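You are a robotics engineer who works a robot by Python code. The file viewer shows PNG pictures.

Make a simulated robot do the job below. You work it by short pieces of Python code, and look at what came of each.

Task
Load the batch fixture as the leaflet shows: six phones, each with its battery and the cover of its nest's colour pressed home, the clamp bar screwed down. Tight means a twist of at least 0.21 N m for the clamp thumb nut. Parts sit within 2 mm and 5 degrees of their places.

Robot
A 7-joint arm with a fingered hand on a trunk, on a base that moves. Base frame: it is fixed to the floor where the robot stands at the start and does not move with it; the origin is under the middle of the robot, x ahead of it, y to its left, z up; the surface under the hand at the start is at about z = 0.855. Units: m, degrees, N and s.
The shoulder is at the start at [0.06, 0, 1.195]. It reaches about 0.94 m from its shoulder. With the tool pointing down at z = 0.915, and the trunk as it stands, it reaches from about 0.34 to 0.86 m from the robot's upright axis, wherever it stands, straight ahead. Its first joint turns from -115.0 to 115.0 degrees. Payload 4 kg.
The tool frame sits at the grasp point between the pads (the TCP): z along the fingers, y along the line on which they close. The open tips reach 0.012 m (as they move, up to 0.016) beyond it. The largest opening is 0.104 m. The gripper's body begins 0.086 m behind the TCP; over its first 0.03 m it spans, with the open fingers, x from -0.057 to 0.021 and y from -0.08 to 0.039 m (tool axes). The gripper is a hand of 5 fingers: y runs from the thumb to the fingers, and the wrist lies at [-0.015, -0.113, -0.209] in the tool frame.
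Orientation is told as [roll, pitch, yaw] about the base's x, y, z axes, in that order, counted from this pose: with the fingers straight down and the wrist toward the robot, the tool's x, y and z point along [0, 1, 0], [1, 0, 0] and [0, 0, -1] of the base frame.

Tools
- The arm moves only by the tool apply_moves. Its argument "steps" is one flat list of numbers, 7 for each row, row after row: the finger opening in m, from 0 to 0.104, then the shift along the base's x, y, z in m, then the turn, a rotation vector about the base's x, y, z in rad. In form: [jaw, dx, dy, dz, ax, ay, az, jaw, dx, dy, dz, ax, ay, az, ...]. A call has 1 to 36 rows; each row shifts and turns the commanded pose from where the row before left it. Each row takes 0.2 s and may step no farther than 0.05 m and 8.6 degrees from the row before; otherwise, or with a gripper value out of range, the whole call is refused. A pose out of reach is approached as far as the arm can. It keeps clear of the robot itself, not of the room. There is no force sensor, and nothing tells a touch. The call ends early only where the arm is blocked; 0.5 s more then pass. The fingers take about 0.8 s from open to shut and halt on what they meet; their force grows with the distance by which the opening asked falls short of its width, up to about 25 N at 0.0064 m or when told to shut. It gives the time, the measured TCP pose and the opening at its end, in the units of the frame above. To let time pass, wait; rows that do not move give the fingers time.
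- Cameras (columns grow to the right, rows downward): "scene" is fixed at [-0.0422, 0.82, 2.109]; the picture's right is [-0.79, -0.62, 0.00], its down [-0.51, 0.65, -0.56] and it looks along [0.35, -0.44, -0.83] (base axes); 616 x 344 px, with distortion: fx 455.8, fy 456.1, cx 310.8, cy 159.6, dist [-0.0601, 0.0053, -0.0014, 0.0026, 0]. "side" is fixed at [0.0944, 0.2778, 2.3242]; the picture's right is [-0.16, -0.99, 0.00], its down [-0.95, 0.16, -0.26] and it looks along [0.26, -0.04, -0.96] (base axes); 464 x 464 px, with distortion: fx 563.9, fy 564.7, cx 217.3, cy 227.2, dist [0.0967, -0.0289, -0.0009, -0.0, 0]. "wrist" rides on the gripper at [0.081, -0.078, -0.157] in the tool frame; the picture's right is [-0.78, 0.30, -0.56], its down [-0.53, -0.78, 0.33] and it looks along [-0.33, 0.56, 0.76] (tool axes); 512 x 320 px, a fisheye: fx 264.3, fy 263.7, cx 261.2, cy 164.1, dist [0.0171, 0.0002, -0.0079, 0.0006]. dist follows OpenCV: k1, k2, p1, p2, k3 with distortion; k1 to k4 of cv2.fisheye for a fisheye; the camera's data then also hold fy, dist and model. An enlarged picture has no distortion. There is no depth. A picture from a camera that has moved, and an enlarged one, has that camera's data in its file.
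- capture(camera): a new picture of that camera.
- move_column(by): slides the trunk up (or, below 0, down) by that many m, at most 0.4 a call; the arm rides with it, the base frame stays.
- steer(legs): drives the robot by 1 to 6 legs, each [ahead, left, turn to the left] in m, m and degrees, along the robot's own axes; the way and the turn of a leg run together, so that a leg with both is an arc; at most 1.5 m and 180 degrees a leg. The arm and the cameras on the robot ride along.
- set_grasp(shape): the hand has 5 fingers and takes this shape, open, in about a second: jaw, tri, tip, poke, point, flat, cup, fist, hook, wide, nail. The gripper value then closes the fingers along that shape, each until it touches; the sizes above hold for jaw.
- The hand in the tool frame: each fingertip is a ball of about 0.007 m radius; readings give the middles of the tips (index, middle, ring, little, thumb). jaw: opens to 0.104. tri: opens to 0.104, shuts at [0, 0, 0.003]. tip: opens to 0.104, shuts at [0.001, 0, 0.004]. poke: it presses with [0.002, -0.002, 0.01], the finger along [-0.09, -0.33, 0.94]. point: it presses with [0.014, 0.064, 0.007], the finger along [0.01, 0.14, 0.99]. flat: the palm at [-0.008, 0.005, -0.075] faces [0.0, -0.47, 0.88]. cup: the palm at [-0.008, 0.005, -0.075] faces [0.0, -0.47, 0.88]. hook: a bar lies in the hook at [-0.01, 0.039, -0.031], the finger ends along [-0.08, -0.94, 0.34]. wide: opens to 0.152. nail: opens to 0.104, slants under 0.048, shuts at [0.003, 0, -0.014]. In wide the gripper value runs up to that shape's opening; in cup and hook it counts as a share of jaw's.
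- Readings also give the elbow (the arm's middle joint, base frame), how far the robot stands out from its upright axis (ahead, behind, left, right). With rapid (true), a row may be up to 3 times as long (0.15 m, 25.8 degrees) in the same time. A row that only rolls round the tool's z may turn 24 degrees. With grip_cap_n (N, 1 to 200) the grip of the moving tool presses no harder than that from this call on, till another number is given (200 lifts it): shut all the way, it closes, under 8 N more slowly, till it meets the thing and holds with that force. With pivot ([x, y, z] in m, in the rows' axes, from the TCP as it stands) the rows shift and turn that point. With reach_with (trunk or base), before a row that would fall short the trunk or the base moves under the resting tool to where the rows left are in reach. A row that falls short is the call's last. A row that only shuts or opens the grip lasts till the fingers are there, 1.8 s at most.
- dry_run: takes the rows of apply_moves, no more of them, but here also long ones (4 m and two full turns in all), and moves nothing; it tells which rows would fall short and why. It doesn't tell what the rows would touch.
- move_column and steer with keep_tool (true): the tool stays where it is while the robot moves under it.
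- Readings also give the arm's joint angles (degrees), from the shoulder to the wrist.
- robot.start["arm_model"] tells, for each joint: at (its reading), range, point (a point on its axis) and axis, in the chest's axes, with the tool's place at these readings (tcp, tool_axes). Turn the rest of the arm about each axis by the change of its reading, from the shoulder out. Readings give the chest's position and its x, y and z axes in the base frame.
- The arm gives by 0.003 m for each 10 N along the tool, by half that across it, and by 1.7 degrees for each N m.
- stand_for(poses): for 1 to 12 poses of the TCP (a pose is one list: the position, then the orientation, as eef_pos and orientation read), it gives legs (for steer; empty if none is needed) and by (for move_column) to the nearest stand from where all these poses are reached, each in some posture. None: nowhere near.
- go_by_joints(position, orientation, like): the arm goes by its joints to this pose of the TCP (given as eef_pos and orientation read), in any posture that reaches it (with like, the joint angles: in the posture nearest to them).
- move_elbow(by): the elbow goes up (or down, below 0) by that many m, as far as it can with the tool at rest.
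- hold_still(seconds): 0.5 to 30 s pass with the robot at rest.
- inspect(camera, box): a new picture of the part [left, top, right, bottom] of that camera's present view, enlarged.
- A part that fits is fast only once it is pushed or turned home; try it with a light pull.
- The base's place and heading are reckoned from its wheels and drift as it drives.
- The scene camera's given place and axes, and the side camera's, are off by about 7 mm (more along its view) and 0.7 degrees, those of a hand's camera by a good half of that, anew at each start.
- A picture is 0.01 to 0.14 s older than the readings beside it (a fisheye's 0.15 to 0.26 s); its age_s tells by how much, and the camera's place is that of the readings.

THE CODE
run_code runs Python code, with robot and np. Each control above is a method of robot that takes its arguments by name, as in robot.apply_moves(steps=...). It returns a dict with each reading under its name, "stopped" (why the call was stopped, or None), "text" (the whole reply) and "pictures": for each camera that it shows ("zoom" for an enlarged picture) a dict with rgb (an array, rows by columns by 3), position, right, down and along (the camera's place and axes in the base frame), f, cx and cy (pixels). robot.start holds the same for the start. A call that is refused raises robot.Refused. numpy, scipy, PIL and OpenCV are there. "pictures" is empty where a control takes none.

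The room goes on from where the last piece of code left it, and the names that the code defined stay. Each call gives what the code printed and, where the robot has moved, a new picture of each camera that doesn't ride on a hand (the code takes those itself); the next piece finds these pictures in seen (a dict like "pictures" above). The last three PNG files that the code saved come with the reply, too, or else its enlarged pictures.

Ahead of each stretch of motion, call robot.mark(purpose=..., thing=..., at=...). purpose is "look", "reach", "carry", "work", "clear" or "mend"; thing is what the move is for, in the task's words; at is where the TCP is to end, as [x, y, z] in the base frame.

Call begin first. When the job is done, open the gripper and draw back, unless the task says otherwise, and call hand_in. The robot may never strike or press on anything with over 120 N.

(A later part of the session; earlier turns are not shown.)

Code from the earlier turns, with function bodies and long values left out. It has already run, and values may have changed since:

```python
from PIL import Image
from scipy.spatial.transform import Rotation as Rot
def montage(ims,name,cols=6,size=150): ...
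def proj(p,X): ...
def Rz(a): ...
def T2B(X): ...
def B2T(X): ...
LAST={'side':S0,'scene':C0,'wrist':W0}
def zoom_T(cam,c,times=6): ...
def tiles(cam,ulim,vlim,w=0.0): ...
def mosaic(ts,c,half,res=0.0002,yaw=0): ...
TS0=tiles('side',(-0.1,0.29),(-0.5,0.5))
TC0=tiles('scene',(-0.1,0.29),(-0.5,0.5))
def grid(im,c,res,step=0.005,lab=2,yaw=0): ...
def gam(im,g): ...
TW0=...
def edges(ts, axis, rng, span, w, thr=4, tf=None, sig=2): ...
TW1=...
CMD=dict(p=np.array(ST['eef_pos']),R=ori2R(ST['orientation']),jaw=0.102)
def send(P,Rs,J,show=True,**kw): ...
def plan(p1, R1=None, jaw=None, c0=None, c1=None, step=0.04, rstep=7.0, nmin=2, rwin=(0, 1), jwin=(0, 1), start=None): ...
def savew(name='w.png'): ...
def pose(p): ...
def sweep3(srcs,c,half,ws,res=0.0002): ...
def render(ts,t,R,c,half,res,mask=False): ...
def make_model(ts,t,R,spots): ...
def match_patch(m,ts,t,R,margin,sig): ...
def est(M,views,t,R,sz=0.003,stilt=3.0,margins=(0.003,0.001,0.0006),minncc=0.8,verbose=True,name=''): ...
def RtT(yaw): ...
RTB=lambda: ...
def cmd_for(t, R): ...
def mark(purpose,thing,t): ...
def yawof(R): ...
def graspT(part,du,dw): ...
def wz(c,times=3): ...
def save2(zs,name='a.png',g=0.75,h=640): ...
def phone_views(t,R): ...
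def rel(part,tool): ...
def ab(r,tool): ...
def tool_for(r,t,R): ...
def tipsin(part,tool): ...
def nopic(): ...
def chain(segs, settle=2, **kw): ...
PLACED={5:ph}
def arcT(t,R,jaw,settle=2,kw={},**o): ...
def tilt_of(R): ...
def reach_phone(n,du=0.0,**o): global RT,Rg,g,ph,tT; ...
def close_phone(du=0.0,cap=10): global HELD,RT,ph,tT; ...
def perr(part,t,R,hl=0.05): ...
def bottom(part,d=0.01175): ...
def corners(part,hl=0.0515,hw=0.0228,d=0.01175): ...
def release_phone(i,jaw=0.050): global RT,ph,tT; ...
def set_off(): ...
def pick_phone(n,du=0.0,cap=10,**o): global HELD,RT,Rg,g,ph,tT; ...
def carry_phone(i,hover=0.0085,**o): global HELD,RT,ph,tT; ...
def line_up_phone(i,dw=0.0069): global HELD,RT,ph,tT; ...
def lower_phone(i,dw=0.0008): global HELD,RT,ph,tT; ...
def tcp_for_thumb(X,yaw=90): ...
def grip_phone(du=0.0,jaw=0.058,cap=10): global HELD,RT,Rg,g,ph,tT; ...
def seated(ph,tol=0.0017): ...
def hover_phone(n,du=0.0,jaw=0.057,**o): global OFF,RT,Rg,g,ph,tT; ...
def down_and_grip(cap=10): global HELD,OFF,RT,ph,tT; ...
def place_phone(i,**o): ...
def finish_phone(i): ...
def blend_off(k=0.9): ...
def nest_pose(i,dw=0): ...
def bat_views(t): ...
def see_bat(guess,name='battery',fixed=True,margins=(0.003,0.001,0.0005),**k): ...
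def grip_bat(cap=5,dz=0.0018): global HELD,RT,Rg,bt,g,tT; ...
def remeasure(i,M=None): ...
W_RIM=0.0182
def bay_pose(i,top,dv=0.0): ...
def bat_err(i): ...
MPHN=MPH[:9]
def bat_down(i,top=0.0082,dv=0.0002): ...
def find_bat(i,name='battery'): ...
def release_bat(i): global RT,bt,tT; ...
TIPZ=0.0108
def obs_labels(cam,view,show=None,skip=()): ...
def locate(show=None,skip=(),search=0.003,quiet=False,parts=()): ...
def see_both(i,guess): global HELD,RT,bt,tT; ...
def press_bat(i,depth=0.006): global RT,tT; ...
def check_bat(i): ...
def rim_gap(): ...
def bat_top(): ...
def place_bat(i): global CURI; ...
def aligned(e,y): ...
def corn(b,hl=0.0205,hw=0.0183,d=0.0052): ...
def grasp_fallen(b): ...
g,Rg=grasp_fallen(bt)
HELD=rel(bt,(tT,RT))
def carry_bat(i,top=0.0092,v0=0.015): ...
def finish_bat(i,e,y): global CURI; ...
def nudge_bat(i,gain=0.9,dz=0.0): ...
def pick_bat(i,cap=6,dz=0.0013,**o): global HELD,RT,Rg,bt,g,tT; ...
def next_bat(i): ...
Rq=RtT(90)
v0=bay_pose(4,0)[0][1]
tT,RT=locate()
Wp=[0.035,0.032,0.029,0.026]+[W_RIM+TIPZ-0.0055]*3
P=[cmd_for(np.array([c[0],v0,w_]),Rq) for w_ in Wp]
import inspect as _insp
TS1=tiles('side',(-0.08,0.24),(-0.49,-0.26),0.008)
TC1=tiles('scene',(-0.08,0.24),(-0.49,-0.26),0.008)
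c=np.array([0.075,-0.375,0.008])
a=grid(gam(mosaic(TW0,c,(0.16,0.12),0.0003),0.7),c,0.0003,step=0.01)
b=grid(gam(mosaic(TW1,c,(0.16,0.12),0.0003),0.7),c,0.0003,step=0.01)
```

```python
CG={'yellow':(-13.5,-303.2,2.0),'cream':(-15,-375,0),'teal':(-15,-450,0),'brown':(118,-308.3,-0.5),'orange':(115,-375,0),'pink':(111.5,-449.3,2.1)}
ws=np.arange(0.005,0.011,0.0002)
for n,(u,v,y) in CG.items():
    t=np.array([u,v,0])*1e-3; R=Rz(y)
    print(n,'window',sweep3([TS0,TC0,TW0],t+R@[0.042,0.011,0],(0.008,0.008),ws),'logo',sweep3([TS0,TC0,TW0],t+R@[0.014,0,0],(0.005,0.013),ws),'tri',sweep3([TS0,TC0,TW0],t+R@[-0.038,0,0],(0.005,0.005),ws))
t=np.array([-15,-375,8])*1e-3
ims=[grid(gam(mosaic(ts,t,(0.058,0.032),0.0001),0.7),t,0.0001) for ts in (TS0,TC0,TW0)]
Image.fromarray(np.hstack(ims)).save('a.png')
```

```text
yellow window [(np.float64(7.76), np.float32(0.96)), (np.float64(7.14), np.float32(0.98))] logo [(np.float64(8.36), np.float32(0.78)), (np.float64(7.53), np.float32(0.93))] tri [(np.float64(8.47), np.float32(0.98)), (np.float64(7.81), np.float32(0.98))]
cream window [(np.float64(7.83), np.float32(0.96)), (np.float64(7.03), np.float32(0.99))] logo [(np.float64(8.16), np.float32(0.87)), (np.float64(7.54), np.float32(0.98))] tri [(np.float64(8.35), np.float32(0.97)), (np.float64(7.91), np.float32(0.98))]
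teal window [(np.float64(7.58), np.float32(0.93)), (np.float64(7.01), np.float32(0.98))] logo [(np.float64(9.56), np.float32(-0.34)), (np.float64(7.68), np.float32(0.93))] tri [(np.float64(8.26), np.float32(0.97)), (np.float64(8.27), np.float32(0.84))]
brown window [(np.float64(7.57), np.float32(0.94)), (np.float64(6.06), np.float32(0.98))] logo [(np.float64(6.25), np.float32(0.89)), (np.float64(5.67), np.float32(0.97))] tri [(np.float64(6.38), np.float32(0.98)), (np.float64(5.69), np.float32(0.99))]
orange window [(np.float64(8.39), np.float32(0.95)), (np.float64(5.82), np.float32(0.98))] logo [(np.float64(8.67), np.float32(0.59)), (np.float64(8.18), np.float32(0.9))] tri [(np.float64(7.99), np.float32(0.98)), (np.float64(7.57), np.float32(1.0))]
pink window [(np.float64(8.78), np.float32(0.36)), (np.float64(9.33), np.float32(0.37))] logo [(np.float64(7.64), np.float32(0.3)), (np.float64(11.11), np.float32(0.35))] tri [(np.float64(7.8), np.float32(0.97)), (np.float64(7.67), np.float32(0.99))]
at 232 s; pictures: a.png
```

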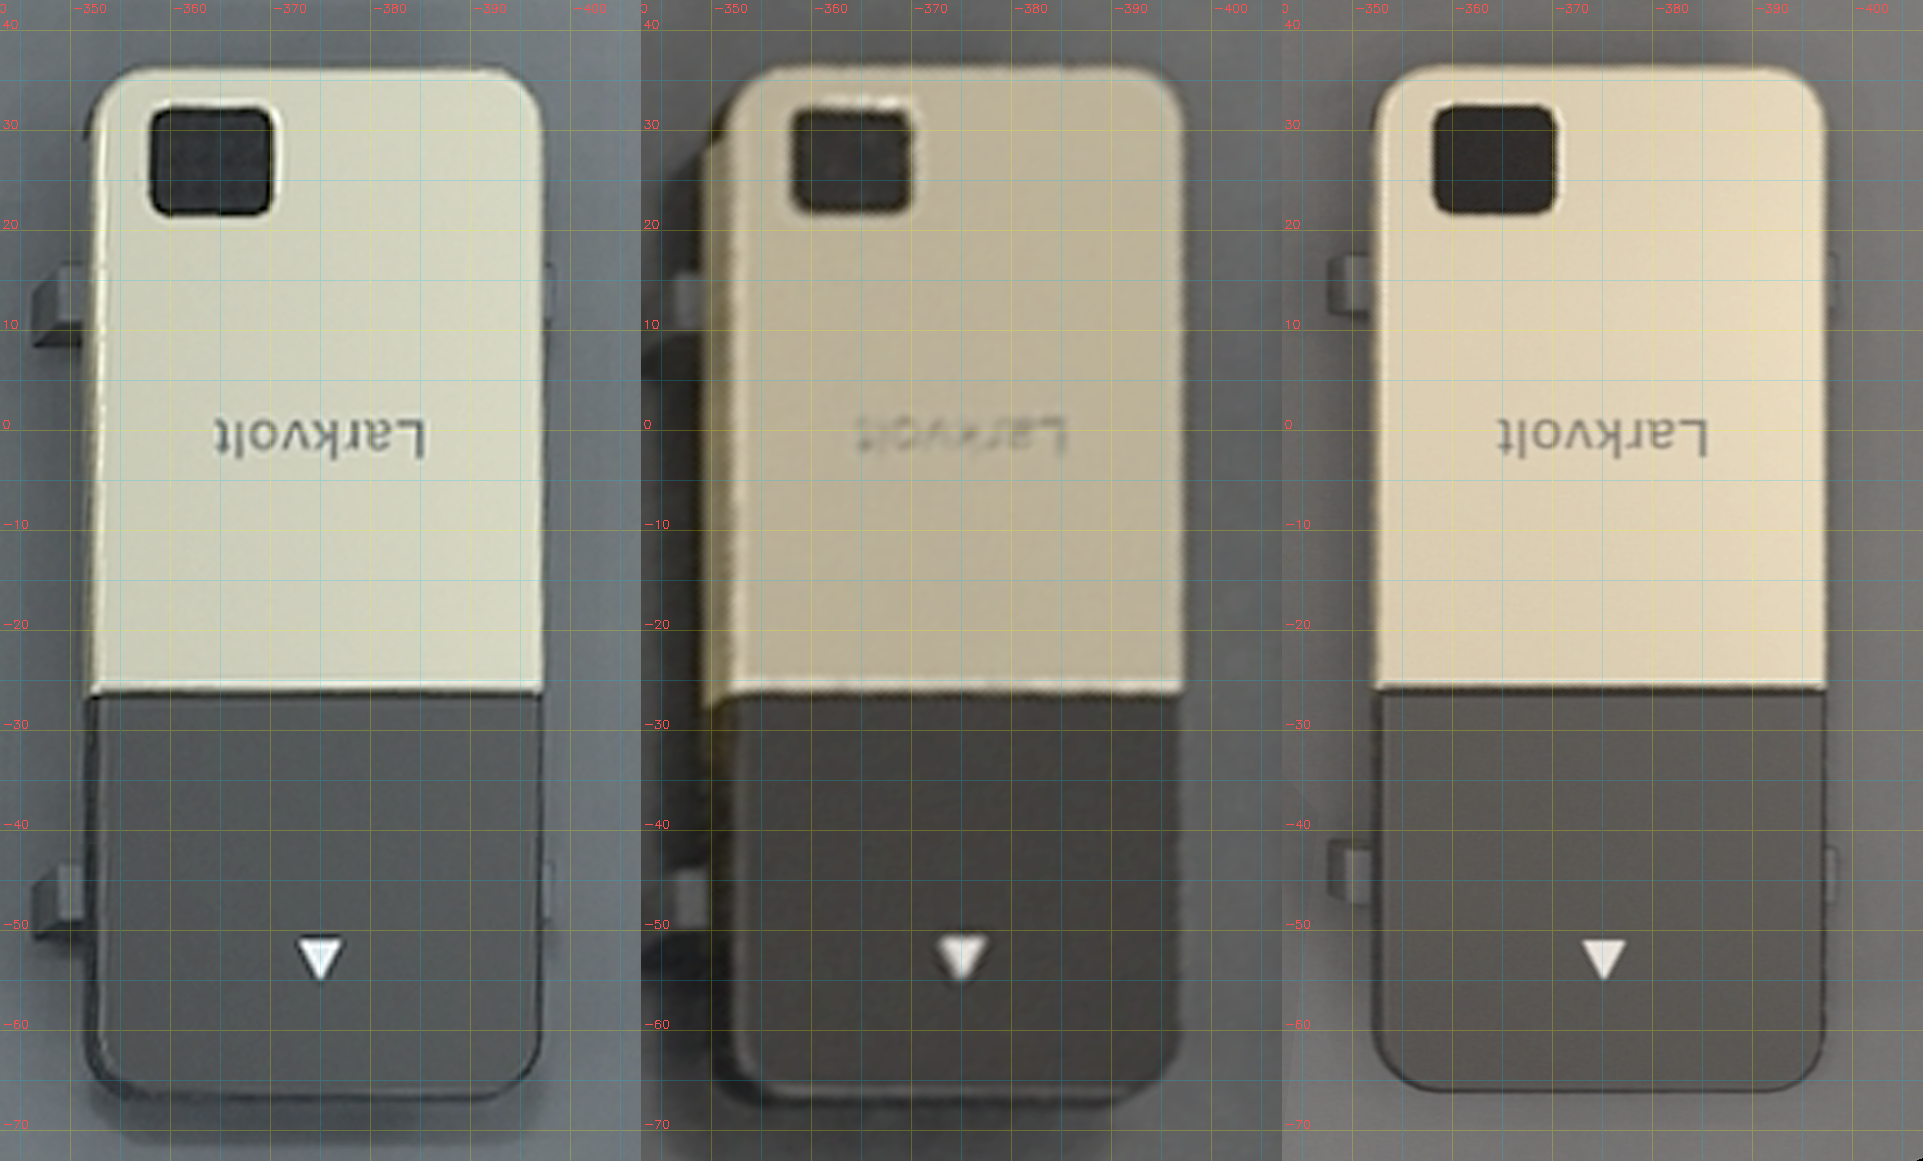

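```python
print('cam TW0',B2T(pose(TW0[0])[0])*1e3)
for nm,ts in (('W',TW0),('S',TS0),('C',TC0)):
    for span in ((12,22),(-22,-8),(-40,-30),(-58,-50)):
        print(nm,'v',span,edges(ts,1,(-402,-393),span,7.9,thr=8),edges(ts,1,(-357,-346),span,7.9,thr=8))
    for span in ((-390,-380),(-370,-360)):
        print(nm,'u',span,edges(ts,0,(33,40),span,7.9,thr=8),edges(ts,0,(-30,-22),span,7.9,thr=8),edges(ts,0,(-71,-62),span,7.9,thr=8))
    print(nm,'window',edges(ts,1,(-374,-355),(24,30),7.9,thr=30),edges(ts,0,(18,35),(-368,-360),7.9,thr=30),'tri',edges(ts,1,(-380,-370),(-52.5,-51.8),7.9,thr=30),edges(ts,0,(-58,-48),(-375.4,-374.8),7.9,thr=30))
```

```text
cam TW0 [  -7.2482 -262.929   478.1191]
W v (12, 22) [(-398.8, -12), (-397.1, 129)] [(-353.6, 42), (-352.9, -129), (-349.35, -17), (-347.45, 22)]
W v (-22, -8) [(-398.25, -13), (-397.25, 150)] [(-353.65, 9), (-352.55, -100)]
W v (-40, -30) [(-397.45, -49), (-396.85, 42)] [(-353.75, 13), (-353.1, -52), (-351.85, 27)]
W v (-58, -50) [(-397.4, -54), (-396.8, 43)] [(-353.75, 10), (-353.1, -40), (-351.85, 41)]
W u (-390, -380) [(36.0, -102)] [(-26.65, -64), (-25.35, 215), (-24.75, -54)] [(-66.35, -85), (-65.85, 44)]
W u (-370, -360) [(33.3, -23), (36.5, -104)] [(-26.65, -61), (-25.35, 203), (-24.75, -49)] [(-66.3, -89), (-65.8, 50)]
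W window [(-371.35, 55), (-370.55, -240), (-357.95, 202)] [(21.5, -202), (32.55, 256)] tri [(-376.75, 216), (-373.6, -219)] [(-54.7, 197), (-51.05, -313)]
S v (12, 22) [(-398.65, -13), (-397.1, 134), (-395.9, -9)] [(-354.1, -27), (-353.55, 107), (-352.7, -163), (-348.8, -15), (-346.2, 10)]
S v (-22, -8) [(-398.05, -20), (-397.1, 176), (-396.2, -18)] [(-353.45, 38), (-352.35, -131), (-351.25, -34), (-350.6, 8)]
S v (-40, -30) [(-397.35, -65), (-396.7, 37)] [(-353.7, 18), (-352.9, -52), (-351.35, 55)]
S v (-58, -50) [(-397.3, -69), (-396.55, 58), (-395.95, -11)] [(-354.2, -8), (-353.6, 33), (-352.85, -71), (-351.35, 28), (-346.3, 10)]
S u (-390, -380) [(34.95, 10), (35.9, -134), (37.2, 14)] [(-27.75, 9), (-26.85, -59), (-25.65, 202), (-25.0, -53), (-24.1, 9)] [(-67.15, -26), (-66.3, 38), (-65.75, -20)]
S u (-370, -360) [(33.25, -57), (35.05, 12), (36.0, -135), (37.2, 8)] [(-27.6, 12), (-26.95, -40), (-25.8, 191), (-24.85, -78)] [(-67.35, -13), (-66.25, 23)]
S window [(-371.2, 76), (-370.5, -270), (-358.75, -33), (-357.85, 239)] [(21.3, -277), (22.25, 37), (32.3, 255), (33.25, -61)] tri [(-376.35, 231), (-373.6, -239), (-372.75, 31)] [(-54.75, 182), (-51.75, 47), (-50.85, -276), (-50.35, 65)]
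C v (12, 22) [(-397.05, 73)] [(-353.7, 18), (-352.15, -62), (-349.3, -36), (-346.6, -8)]
C v (-22, -8) [(-397.1, 75)] [(-353.7, 18), (-352.25, -60), (-349.35, -49)]
C v (-40, -30) [(-396.9, -22)] [(-352.45, -18)]
C v (-58, -50) [(-396.9, -24)] [(-353.6, 11), (-352.3, -29)]
C u (-390, -380) [(36.25, -75)] [(-25.95, 126), (-24.7, -31)] [(-67.9, -15), (-66.55, 22), (-65.55, -15)]
C u (-370, -360) [(33.55, -33), (36.35, -81)] [(-27.15, -11), (-25.9, 130), (-24.6, -34)] [(-67.85, -10), (-66.5, 31), (-65.45, -21)]
C window [(-370.2, -97), (-357.95, 101)] [(21.55, -108), (32.25, 125), (33.55, -31)] tri [(-376.8, 129), (-373.45, -99)] [(-54.55, 119), (-53.7, 81), (-50.75, -154)]
at 232 s; pictures: none, as the robot has not moved
```

```python
tc=np.array([-15.05,-375.05,7.9])*1e-3
SP_C=[(42.0,10.85,-0.5,7.2,8.0),(14.3,0,0,3.2,12),(-37.8,0,0,4,4),(-10.9,11,0,2.2,6),(-10.9,-11,0,2.2,6),(-10.9,0,0,2.2,5)]
MC=make_model(TW0,tc,Rz(0),SP_C)
COV={}
for n,(u,v,y) in CG.items():
    a=est(MC,[TS0,TC0,TW0],np.array([u,v,7.9 if n!='brown' else 6])*1e-3,Rz(y),stilt=6 if n=='brown' else 0.3,name=n,minncc=0.7); COV[n]=a
for i in range(5):
    remeasure(i,MPHN); p=PLACED[i]; ts=[zoom_T('side',p[0])]
    print(i,'v',[(edges(ts,1,(-25,-18),sp,0,thr=10,tf=p),edges(ts,1,(18,25),sp,0,thr=10,tf=p)) for sp in ((-25,-10),(10,25))])
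    print(i,'u',edges(ts,0,(-54,-47),(-12,12),0,thr=10,tf=p),edges(ts,0,(47,54),(-12,2),0,thr=10,tf=p))
p=PLACED[2]; ims=[gam(render([zoom_T(c,p[0])],*p,np.zeros(3),(0.06,0.032),0.0001),0.7) for c in ('side','scene')]
Image.fromarray(np.hstack([grid(i,np.zeros(3),0.0001) for i in ims])).save('a.png')
```

```text
yellow t [ -13.51 -302.88    7.38] rpy [ 0.13 -0.17  2.14] n 15 ['sc', 'si', 'wr'] med/max 0.1 0.57 sd [0.06 0.05 0.28] [0.32 0.25 0.06]
cream t [ -15.07 -375.08    7.77] rpy [ 0.06 -0.16  0.03] n 18 ['sc', 'si', 'wr'] med/max 0.13 0.55 sd [0.03 0.05 0.14] [0.3  0.2  0.08]
teal t [ -14.9  -450.32    7.06] rpy [ 0.1  -0.26 -0.11] n 16 ['sc', 'si', 'wr'] med/max 0.1 0.61 sd [0.05 0.1  0.19] [0.3  0.28 0.14]
brown t [ 119.01 -308.71    5.85] rpy [ 5.87  0.13 -0.07] n 15 ['sc', 'si', 'wr'] med/max 0.12 0.68 sd [0.07 0.05 0.2 ] [0.92 0.21 0.07]
orange t [ 115.02 -375.11    7.69] rpy [-0.01  0.04 -0.21] n 15 ['sc', 'si', 'wr'] med/max 0.08 0.43 sd [0.07 0.08 0.25] [0.28 0.16 0.07]
pink t [ 111.49 -449.4     7.62] rpy [ 0.17 -0.32  2.76] n 16 ['sc', 'si', 'wr'] med/max 0.13 0.44 sd [0.06 0.09 0.19] [0.32 0.19 0.1 ]
phone0 t [ 10.2  159.46  18.18] rpy [0.01 0.02 0.09] n 16 ['sc', 'si'] med/max 0.07 0.27 sd [0.07 0.1  0.16] [0.1  0.1  0.18]
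0 v [([(-23.05, -36), (-22.4, 70), (-21.6, -15), (-20.65, 91), (-18.95, 11), (-18.25, -110)], [(18.15, 64), (18.6, -14), (20.6, -61), (21.45, 34), (22.35, -145), (23.1, 20), (23.9, 24), (24.5, -71)]), ([(-23.6, -18), (-22.55, 87), (-21.3, -23), (-20.2, 91), (-19.15, -196), (-18.25, 193)], [(18.55, -249), (19.4, 227), (20.4, -78), (21.25, 39), (22.2, -144), (23.1, 21), (24.45, -45)])]
0 u [(-53.85, -13), (-53.35, 27), (-52.7, -12), (-51.95, 125), (-50.55, -75), (-49.75, 94), (-48.25, -120), (-47.35, 23)] [(47.15, -53), (47.9, 122), (48.9, 15), (49.4, -88), (50.75, -127), (51.7, 25)]
phone1 t [ 9.76 95.35 18.22] rpy [0.02 0.   0.08] n 16 ['sc', 'si'] med/max 0.14 0.34 sd [0.08 0.12 0.17] [0.1  0.1  0.19]
1 v [([(-24.9, 23), (-24.35, -12), (-23.05, -28), (-22.35, 66), (-21.65, -19), (-20.4, 96), (-19.1, 13), (-18.25, -109)], [(18.15, 56), (18.6, -14), (19.8, 14), (20.5, -92), (21.2, 52), (22.35, -126), (23.25, 17), (24.45, 15), (24.85, -12)]), ([(-24.9, 36), (-24.5, -14), (-23.75, -19), (-22.85, 111), (-21.9, -12), (-21.1, -21), (-20.3, 94), (-19.25, -231), (-18.4, 181)], [(18.4, -210), (19.3, 204), (20.4, -108), (21.15, 63), (22.25, -152), (23.15, 18), (24.4, 11), (24.85, -15)])]
1 u [(-53.4, 16), (-52.0, 112), (-50.6, -86), (-49.8, 90), (-48.3, -162), (-47.2, 30)] [(47.15, -53), (47.95, 141), (49.7, -62), (50.75, -121), (51.65, 27)]
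phone2 t [10.15 31.46 18.55] rpy [0.02 0.04 0.13] n 16 ['sc', 'si'] med/max 0.1 0.35 sd [0.08 0.11 0.19] [0.1  0.1  0.19]
2 v [([(-24.9, -40), (-24.5, 108), (-23.25, 18), (-22.8, -55), (-21.9, 97), (-21.4, -32), (-20.35, 79), (-18.85, 11), (-18.35, -90)], [(18.15, 88), (18.55, -11), (19.75, 11), (20.65, -95), (21.5, 30), (22.45, -113), (23.35, 16)]), ([(-24.65, 93), (-22.45, 79), (-21.15, -20), (-20.25, 99), (-19.2, -162), (-18.25, 165)], [(18.45, -198), (19.45, 231), (20.4, -134), (21.25, 74), (22.45, -111), (23.4, 15)])]
2 u [(-53.8, -26), (-53.25, 29), (-52.55, -16), (-51.95, 155), (-50.4, -83), (-49.55, 94), (-48.15, -130), (-47.25, 28)] [(47.15, -73), (47.95, 148), (49.55, -58), (50.9, -100), (51.75, 33), (52.65, -13)]
phone3 t [  9.73 -32.27  18.4 ] rpy [0.02 0.03 0.04] n 16 ['sc', 'si'] med/max 0.09 0.39 sd [0.08 0.11 0.18] [0.1  0.1  0.19]
3 v [([(-24.75, -71), (-24.25, 73), (-23.0, -12), (-22.1, 66), (-20.4, 94), (-19.45, -14), (-19.05, 18), (-18.25, -114)], [(18.15, 33), (18.7, -19), (20.45, -118), (21.35, 61), (22.6, -127), (23.5, 14)]), ([(-24.8, -80), (-24.3, 67), (-23.05, -26), (-22.15, 115), (-20.35, 89), (-19.1, -192), (-18.25, 187)], [(18.45, -278), (19.35, 212), (20.25, -120), (21.15, 50), (22.45, -96)])]
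3 u [(-53.35, 21), (-52.65, -14), (-52.0, 163), (-50.45, -77), (-49.6, 93), (-48.2, -128), (-47.2, 29)] [(47.15, -55), (47.95, 121), (48.95, 13), (49.45, -82), (50.8, -102)]
phone4 t [ 10.25 -96.33  18.41] rpy [0.02 0.04 0.14] n 16 ['sc', 'si'] med/max 0.09 0.33 sd [0.07 0.11 0.17] [0.1  0.1  0.18]
4 v [([(-24.05, -33), (-23.55, 46), (-22.75, -35), (-21.95, 39), (-20.6, 113), (-19.65, -16), (-19.2, 13), (-18.3, -125)], [(18.15, 50), (18.55, -14), (19.75, 15), (20.65, -157), (21.2, 58), (22.85, -161), (23.65, 34)]), ([(-22.75, -11), (-22.25, 21), (-21.75, -15), (-20.55, 25), (-19.2, -49), (-18.35, 65)], [(18.25, -214), (19.15, 238), (20.4, -111), (21.3, 30), (22.6, -151), (23.5, 45)])]
4 u [(-53.5, 58), (-52.1, 124), (-50.6, -63), (-49.9, 100), (-49.1, 49), (-48.3, -157), (-47.3, 28)] [(47.2, -36), (47.95, 94), (49.5, -50), (50.0, 17), (50.6, -123), (51.75, 24)]
at 232 s; pictures: a.png
```

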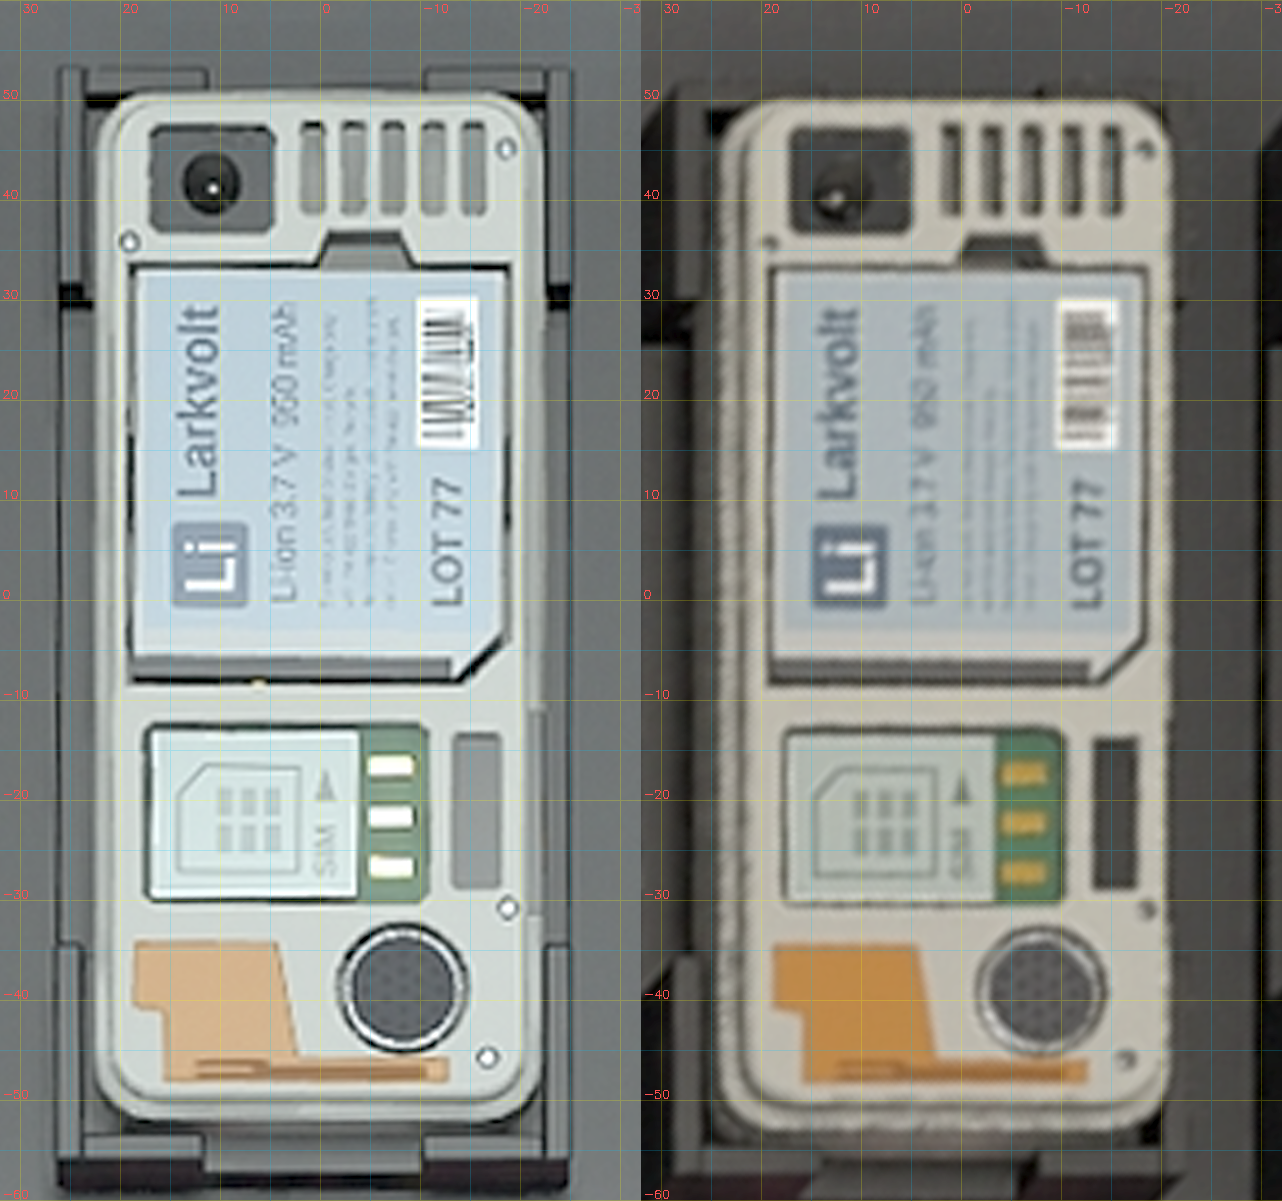

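```python
MCs={}
for n in COV:
    t,R=COV[n]
    own=make_model(TW0,t,R,[SP_C[k] for k in (1,3,4,5)])
    MCs[n]=[MC[0],MC[2]]+own
NESTCOL=['orange','teal','pink','yellow','brown','cream']
H_COV=0.0047
def cov_views(t,R): return [wz(t+R@[du,0,0],4) for du in (-0.028,0.026)]
def see_cov(n,guess,fixed=True,margins=(0.003,0.001,0.0006),name=None,**k):
    v=[cov_views(*guess)]
    if fixed: v+=[[zoom_T('scene',guess[0])],[zoom_T('side',guess[0])]]
    return est(MCs[n],v,*guess,name=name or n,margins=margins,minncc=0.75,**{'stilt':4,**k})
def cov_grasp(part,du=0.0,dv=0.0003,roll=0.0):
    t,R=part; y=yawof(R); Rr=Rz(y)@Rot.from_euler('x',roll,degrees=True).as_matrix()
    return t+Rr@np.array([du,dv,-0.0025+0.0036]),Rr@RtT(90)
def hover_cov(n,du=0.0,jaw=0.054,roll=0.0,h=0.018,**o):
    global g,Rg,cv_,tT,RT
    g,Rg=cov_grasp(COV[n],du,roll=roll)
    mark('reach',n+' cover',g)
    arcT(g+[0,0,h],Rg,jaw,settle=4,**o)
    tT,RT=locate(); cv_=see_cov(n,COV[n]); tipsin(cv_,(tT,RT)); print('cover known at',COV[n][0]*1e3)
press_bat(5,0.0055)
set_off()
hover_cov('orange',v0=0.025,h0=0.07,h1=0.05,v1=0.015)
print('battery 5 flush',check_bat(5))
savew('w.png'); save2([wz(COV['orange'][0],2.2)],'a.png')
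```

```text
t 235.5 rows 10 T [  20.6664 -160.1376   28.492 ] err [-0.2776 -1.9112  5.192 ] rot [0.0993 0.0001 0.3199] w 0.0125 q [46.3, 50.0, 15.5, 109.4, 32.1, 43.3, -142.6]
view 100 Ffr Fnr Cnl L2 L3 L4 L5  + 0 | tool [  20.95 -160.44   29.03] [ 0.13 -0.22 90.24] tool-cmd [ 0.01 -2.21  5.73] [ 0.13 -0.21  0.36]
[[0.009, 0.0105, 0.0042], [-0.0075, 0.0129, 0.0047], [-0.0251, -0.0063, -0.0556], [-0.0365, -0.0078, -0.062], [0.0003, -0.0119, 0.0021]]
t 239.3 rows 15 T [ 115.7064 -374.286    27.092 ] err [-0.0127 -1.9766  0.5014] rot [ 0.2    -0.0011  0.028 ] w 0.0522 q [53.1, 67.3, 7.5, 64.1, 22.1, 74.5, -139.5]
view 101 Bnr Ffr Cnl  + 0 | tool [ 115.68 -375.64   26.45] [ 0.03 -0.2  89.74] tool-cmd [-0.04 -3.33 -0.14] [ 0.03 -0.2   0.07]
orange t [ 115.14 -375.      6.18] rpy [-0.11  2.49 -0.07] n 12 ['sc', 'si', 'wr'] med/max 0.1 0.31 sd [0.08 0.8  0.28] [2.55 0.4  1.14]
tips in part [array([-9. , 33. , 16.5]), array([ 7.9, 33.2, 17.2]), array([  0.5, -35.3,  17. ])] 0.0522
cover known at [ 115.018  -375.1094    7.6905]
check battery 5 t [  22.21 -159.87   18.68] rpy [0.35 0.06 0.26] n 29 ['sc', 'si'] med/max 0.06 0.28 sd [0.05 0.05 0.11] [0.37 0.34 0.17]
battery 5 flush True
at 239 s; pictures: scene, side, w.png, a.png
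```

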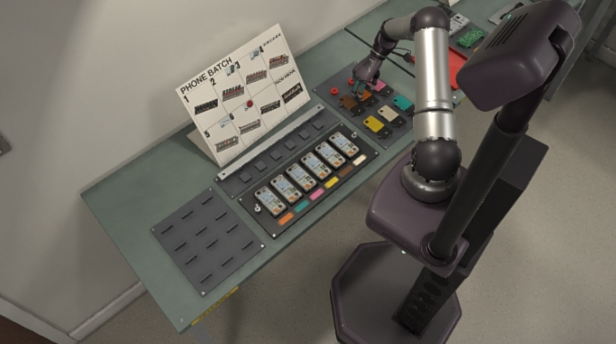

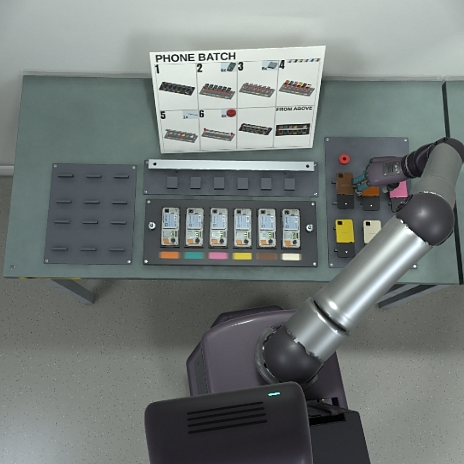

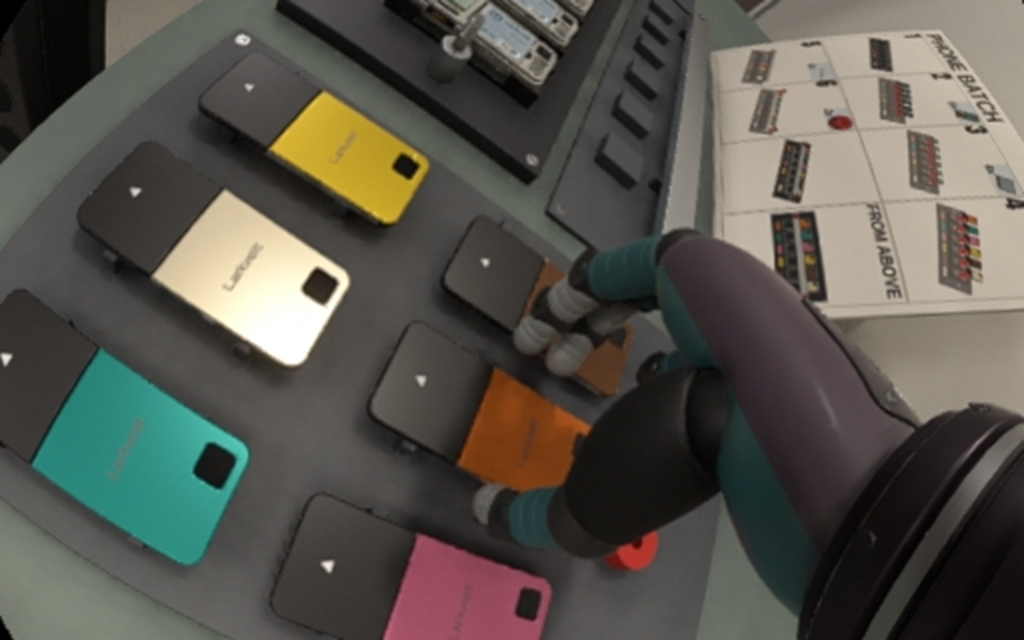

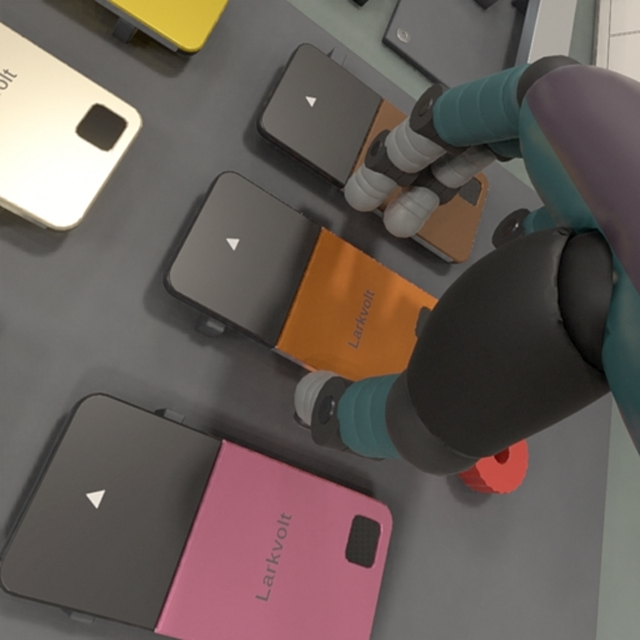

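```python
LEFT=set(COV)
def cov_parts(skip=()):
    out=[]; P=LAST['wrist']
    for n in LEFT:
        if n in skip: continue
        for k in (0,1):
            m=MCs[n][k]; q=proj(P,T2B(COV[n][0]+COV[n][1]@m['c']))[0]
            if 25<q[0]<487 and 20<q[1]<300: out.append(([m],COV[n],m['c']))
    return out
tT,RT=locate(parts=cov_parts())
for n in LEFT:
    vs=cov_views(*COV[n])
    print(n,[None if (a:=match_patch(m,vs,*COV[n],0.002,0.00025)) is None else (np.round(a[0][:2]*1e3,2).tolist(),round(float(a[1]),2)) for m in MCs[n]])
n='orange'
for cam in ('scene','side'):
    vs=[zoom_T(cam,COV[n][0])]
    print(cam,[None if (a:=match_patch(m,vs,*COV[n],0.002,0.0003)) is None else (np.round(a[0][:2]*1e3,2).tolist(),round(float(a[1]),2)) for m in MCs[n]])
print([np.linalg.svd(m['L'])[1].round(2) for m in MCs[n]])
tipsin(COV[n],(tT,RT))
save2([wz(COV['orange'][0]+[-0.04,-0.012,0],6),wz(COV['pink'][0]+[-0.04,0,0],5)],'a.png',g=0.55)
```

```text
view 102 Bnr Ffr Cnl  + 8 | tool [ 115.82 -375.71   26.39] [ 0.05 -0.23 89.78] tool-cmd [ 0.1 -3.4 -0.2] [ 0.05 -0.23  0.11]
orange [([0.5, 0.56], 0.29), ([-0.07, -0.06], 0.99), ([0.04, -0.1], 0.86), ([-0.3, 0.24], 0.94), ([-0.21, -0.24], 0.96), ([-0.25, -0.6], 0.96)]
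cream [([-0.01, -0.04], 0.98), ([-0.04, 0.11], 1.0), ([-0.02, -0.05], 0.99), ([0.28, -0.12], 0.99), ([0.24, 0.1], 0.99), ([0.22, -0.12], 0.99)]
brown [([0.67, 0.44], 0.55), ([-0.07, 0.18], 0.99), ([-1.8, 1.8], -0.0), ([-0.08, 0.36], 0.98), ([0.04, 1.08], 0.92), ([-0.0, 0.6], 0.97)]
yellow [([-0.14, 0.5], 0.98), ([-0.43, 0.62], 1.0), ([-0.11, 0.41], 0.76), ([-0.04, 0.12], 0.99), ([0.0, 0.12], 0.99), ([-0.03, -0.1], 0.99)]
pink [([-0.18, -0.1], 0.99), ([0.02, 0.13], 0.99), ([-0.19, 0.0], 0.92), ([-0.32, 0.12], 0.97), ([-0.29, 0.24], 0.98), ([-0.31, -0.12], 0.98)]
teal [([-0.22, 0.23], 0.98), ([-0.33, 0.26], 0.96), ([-0.13, 0.27], 0.46), ([-0.05, 0.12], 0.99), ([-0.04, -0.24], 0.98), ([-0.06, 0.12], 0.99)]
scene [None, ([0.23, -0.16], 0.96), ([0.36, -0.51], -0.03), ([-0.58, -0.21], 0.9), ([-0.54, -0.12], 0.9), ([-0.56, 0.24], 0.89)]
side [([1.2, -2.04], 0.43), ([0.19, 0.09], 0.99), ([-0.57, -0.26], 0.33), ([-0.11, 0.6], 0.93), ([-0.08, -0.0], 0.94), ([-0.08, -0.24], 0.94)]
[array([1.  , 0.94], dtype=float32), array([1.  , 0.97], dtype=float32), array([1.  , 0.92], dtype=float32), array([1.  , 0.01], dtype=float32), array([1.  , 0.01], dtype=float32), array([1.  , 0.01], dtype=float32)]
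tips in part [array([-8.1, 33. , 15.2]), array([ 8.8, 33.3, 15.2]), array([  1.6, -35.2,  15.5])] 0.0522
at 239 s; pictures: a.png
```

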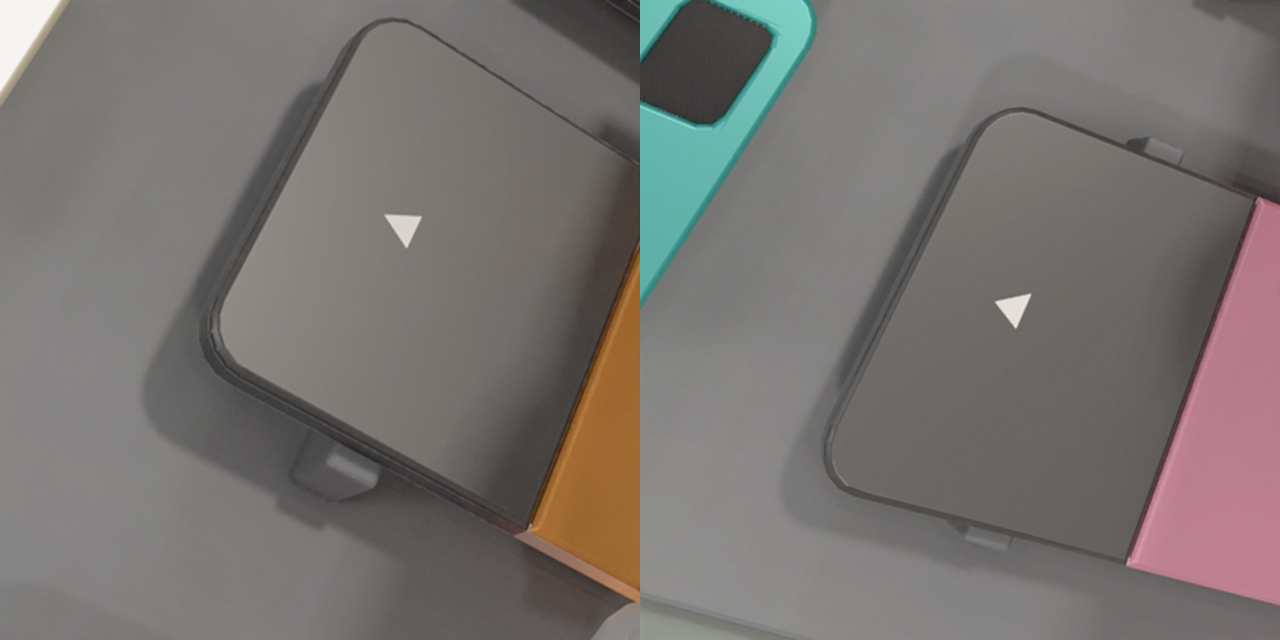

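```python
src=_insp.getsource(est).replace('def est(M,views,','def est2(views,').replace('for ts in views:','for M,ts in views:')
exec(src)
M2=[MC[0],MC[2]]
for n in COV:
    t,R=COV[n]; vs=[(M2,TC0),(M2,TW0),(M2 if n!='pink' else M2[1:],TS0)]+([(M2[:1],TS1)] if n=='pink' else [])
    if n=='brown': vs=[(M2+[MCs[n][2]],ts) for ts in (TC0,TW0,TS0)]
    a=est2(vs,np.r_[t[:2],0.0078 if n!='brown' else t[2]],Rz(yawof(R)) if n!='brown' else R,stilt=0.1 if n!='brown' else 0.5,sz=0.0003,name=n,margins=(0.0015,0.0006)); COV[n]=a
SPX=[SP_C[k] for k in (0,2,1,3,4,5)]
MCV={n:{'scene':make_model(TC0,*COV[n],SPX),'side':make_model(TS0,*COV[n],SPX),'wrist':make_model(TW0,*COV[n],SPX)} for n in COV}
MCV['pink']['side'][0]=make_model(TS1,*COV['pink'],SPX[:1])[0]; del MCV['pink']['side'][2]
tT,RT=locate(parts=cov_parts())
def wrist_model(n):
    vs=cov_views(*COV[n]); a=[match_patch(m,vs,*COV[n],0.0015,0.00025) for m in MCV[n]['wrist'][1:3]]
    print('triangle, logo offsets',[None if b is None else (np.round(b[0][:2]*1e3,2).tolist(),round(float(b[1]),2)) for b in a])
    t=COV[n][0]+COV[n][1]@a[0][0]
    MCV[n]['hand']=[MC[0]]+make_model(vs,t,COV[n][1],SPX[1:])
def see_cov(n,guess,fixed=True,margins=(0.003,0.001,0.0006),name=None,wrist=True,**k):
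    v=[(MCV[n].get('hand',MCV[n]['wrist']),cov_views(*guess))] if wrist else []
    if fixed: v+=[(MCV[n][c],[zoom_T(c,guess[0])]) for c in ('scene','side')]
    return est2(v,*guess,name=name or n,margins=margins,**{'stilt':3,'minncc':0.78,**k})
wrist_model('orange'); cv_=see_cov('orange',COV['orange']); tipsin(cv_,(tT,RT))
montage([gam(m['im'],0.7) for c in ('hand','scene','side') for m in MCV['orange'][c]],'a.png')
```

```text
yellow t [ -13.62 -302.8     8.03] rpy [-0.    0.02  2.12] n 6 ['sc', 'si', 'wr'] med/max 0.07 0.16 sd [0.04 0.05 0.12] [0.1  0.09 0.06]
cream t [ -15.05 -375.01    7.97] rpy [ 0.    0.01 -0.02] n 6 ['sc', 'si', 'wr'] med/max 0.09 0.16 sd [0.04 0.06 0.13] [0.1  0.09 0.06]
teal t [ -15.07 -449.98    7.95] rpy [-0.    0.05 -0.24] n 5 ['sc', 'si', 'wr'] med/max 0.08 0.12 sd [0.06 0.1  0.16] [0.1 0.1 0.1]
brown t [ 118.91 -308.66    6.18] rpy [ 5.93  0.03 -0.09] n 9 ['sc', 'si', 'wr'] med/max 0.08 0.42 sd [0.05 0.04 0.13] [0.48 0.17 0.06]
orange t [ 114.96 -375.03    8.  ] rpy [-0.    0.02 -0.23] n 6 ['sc', 'si', 'wr'] med/max 0.08 0.22 sd [0.08 0.06 0.18] [0.1  0.09 0.06]
pink t [ 111.5  -449.3     7.87] rpy [ 0.01 -0.05  2.62] n 6 ['sc', 'si', 'wr'] med/max 0.1 0.3 sd [0.07 0.09 0.19] [0.1  0.09 0.07]
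view 103 Bnr Ffr Cnl  + 8 | tool [ 115.8  -375.6    26.46] [ 0.05 -0.19 89.77] tool-cmd [ 0.08 -3.29 -0.13] [ 0.05 -0.19  0.1 ]
triangle, logo offsets [([-0.14, -0.15], 0.99), ([-0.11, -0.17], 0.85)]
orange t [ 114.89 -375.08    7.81] rpy [-0.1   0.02 -0.22] n 13 ['sc', 'si', 'wr'] med/max 0.03 0.29 sd [0.05 0.07 0.13] [0.52 0.2  0.12]
tips in part [array([-8. , 33.1, 15.2]), array([ 8.9, 33.4, 15.2]), array([  1.7, -35.1,  15.4])] 0.0522
at 239 s; pictures: a.png
```

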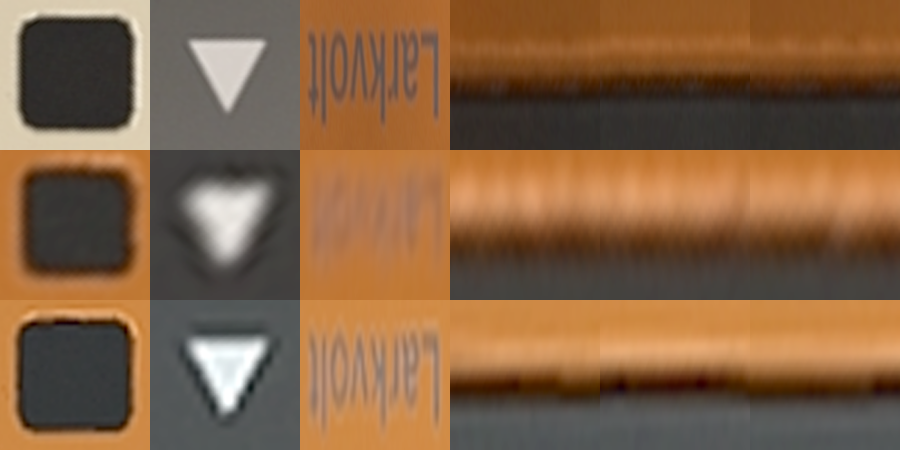

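```python
def grip_cov(n,du=0.0,roll=0.7,cap=6,dv=0.0004):
    global g,Rg,cv_,tT,RT,HELD
    g,Rg=cov_grasp(COV[n],du,dv=dv,roll=roll); p,Rb=cmd_for(g,Rg); jaw=CMD['jaw']
    P,Rs,J=plan(p,Rb,jaw,step=0.008,rwin=(0,0.6))
    send(P+[p]*6,Rs+[Rb]*6,J+[jaw,jaw,0.0,0.0,0.0,0.0],grip_cap_n=cap)
    tT,RT=locate(parts=cov_parts(skip=(n,))); cv_=see_cov(n,COV[n]); HELD=rel(cv_,(tT,RT)); tipsin(cv_,(tT,RT)); print('held',HELD[0]*1e3)
OFF=np.array([0.0,-0.0025,0.0]); OFFY=0.1
blend_off(0.9)
grip_cov('orange',du=0.0004,roll=1.2)
save2([wz(cv_[0],3.5),zoom_T('scene',cv_[0])],'a.png',g=0.6)
```

```text
t 241.8 rows 9 T [ 115.9684 -374.0383    9.492 ] err [ 0.655  -1.9669  0.3472] rot [0.3922 0.0469 0.0284] w 0.0411 q [53.5, 70.1, 7.9, 62.4, 22.2, 74.5, -140.2]
view 104 Bnr Ffr  + 7 | tool [ 115.42 -373.88    8.76] [ 0.01 -1.26 89.75] tool-cmd [ 0.11 -1.81 -0.39] [ 0.06 -0.25  0.08]
orange t [ 114.98 -373.78    8.55] rpy [ 0.12  1.   -1.09] n 13 ['sc', 'si', 'wr'] med/max 0.1 0.26 sd [0.07 0.13 0.2 ] [0.63 0.31 0.21]
tips in part [array([-7.8, 28.1, -2.8]), array([ 8.5, 27. , -3. ]), array([  1.8, -27.7,  -3.7])] 0.0411
held [0.4469 0.09   0.2133]
at 242 s; pictures: scene, side, a.png
```

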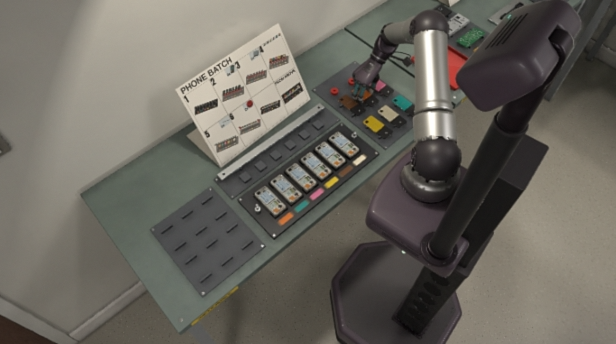

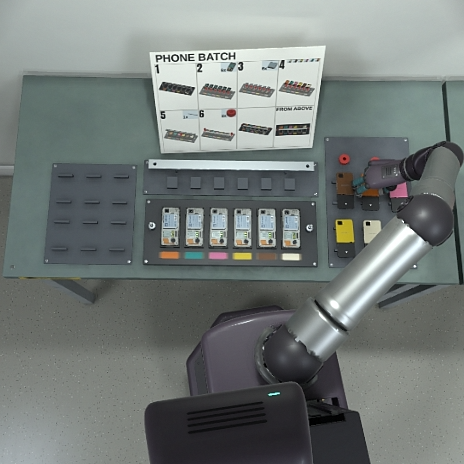

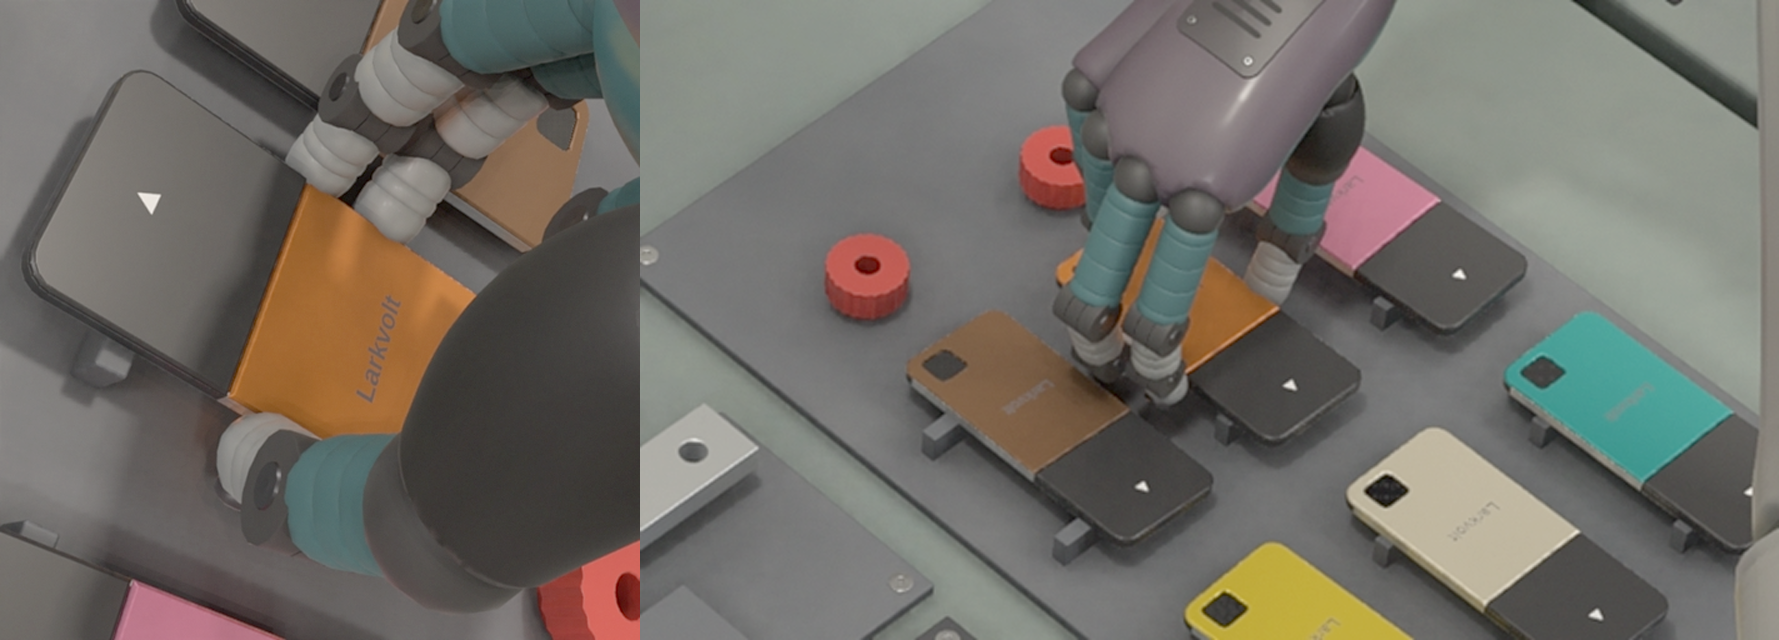

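```python
COFF=np.zeros(3)
def cov_pose(i,gap):
    # gap: the skirt's lower edge above the phone's top
    t,R=PLACED[i]; y=yawof(R); return np.r_[t[:2],W_RIM+H_COV+gap]+COFF,Rz(y)
def cov_err(i):
    t,R=cov_pose(i,0); e=(cv_[0]-t)*1e3; y=yawof(cv_[1]@R.T)
    print('cover error u,v,gap',e.round(2),'yaw',round(y,2),'tilt',np.round(tilt_of(cv_[1])[:2],2)); return e,y
def look_cov(n,i,**k):
    global tT,RT,cv_,HELD
    tT,RT=locate(); cv_=see_cov(n,ab(HELD,(tT,RT)),**k); HELD=rel(cv_,(tT,RT)); tipsin(cv_,(tT,RT)); return cov_err(i)
def carry_cov(n,i,gap=0.003,**o):
    t1,R1=tool_for(HELD,*cov_pose(i,gap)); set_off()
    mark('carry',n+' cover to its phone',tool_for(HELD,*cov_pose(i,-0.0035))[0])
    arcT(t1,R1,0.0,settle=4,**{'first':0.005,'acc':0.012,**o}); LEFT.discard(n)
    return look_cov(n,i)
remeasure(5,MPHN); remeasure(0,MPHN)
OFF_L=np.array([-0.0013,-0.002,0]); OFF=OFF_L
carry_cov('orange',0,v0=0.02,v1=0.03,h0=0.07,h1=0.06)
save2([wz(cv_[0]+[-0.015,0,0],3.5),zoom_T('scene',cv_[0])],'a.png',g=0.6)
```

```text
phone5 t [   9.83 -159.95   18.27] rpy [0.02 0.04 0.11] n 16 ['sc', 'si'] med/max 0.11 0.36 sd [0.07 0.12 0.16] [0.1  0.1  0.19]
phone0 t [ 10.09 159.41  18.46] rpy [0.02 0.03 0.06] n 16 ['sc', 'si'] med/max 0.08 0.23 sd [0.07 0.11 0.17] [0.1  0.1  0.18]
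t 246.5 rows 22 T [ 12.8502 162.7617  27.392 ] err [1.0122 1.439  1.2728] rot [ 0.3716  0.1939 -0.0171] w 0.0397 q [14.3, 55.9, 34.6, 111.1, 49.8, 11.9, -125.4]
view 105 Pnr Fnl L0 L1  + 0 | tool [ 12.75 161.51  27.27] [-0.69 -1.47 90.84] tool-cmd [0.91 0.18 1.15] [ 0.3  -0.34  0.02]
orange t [ 12.67 161.55  26.83] rpy [ 0.26 -0.67  0.35] n 12 ['sc', 'si', 'wr'] med/max 0.2 0.52 sd [0.07 0.09 0.15] [1.02 0.22 0.14]
tips in part [array([-8.8, 28.3, -3.5]), array([ 8.3, 27.9, -3. ]), array([  1.2, -27.7,  -3.5])] 0.0397
cover error u,v,gap [2.57 2.14 3.93] yaw 0.29 tilt [ 0.26 -0.67]
at 246 s; pictures: scene, side, a.png
```

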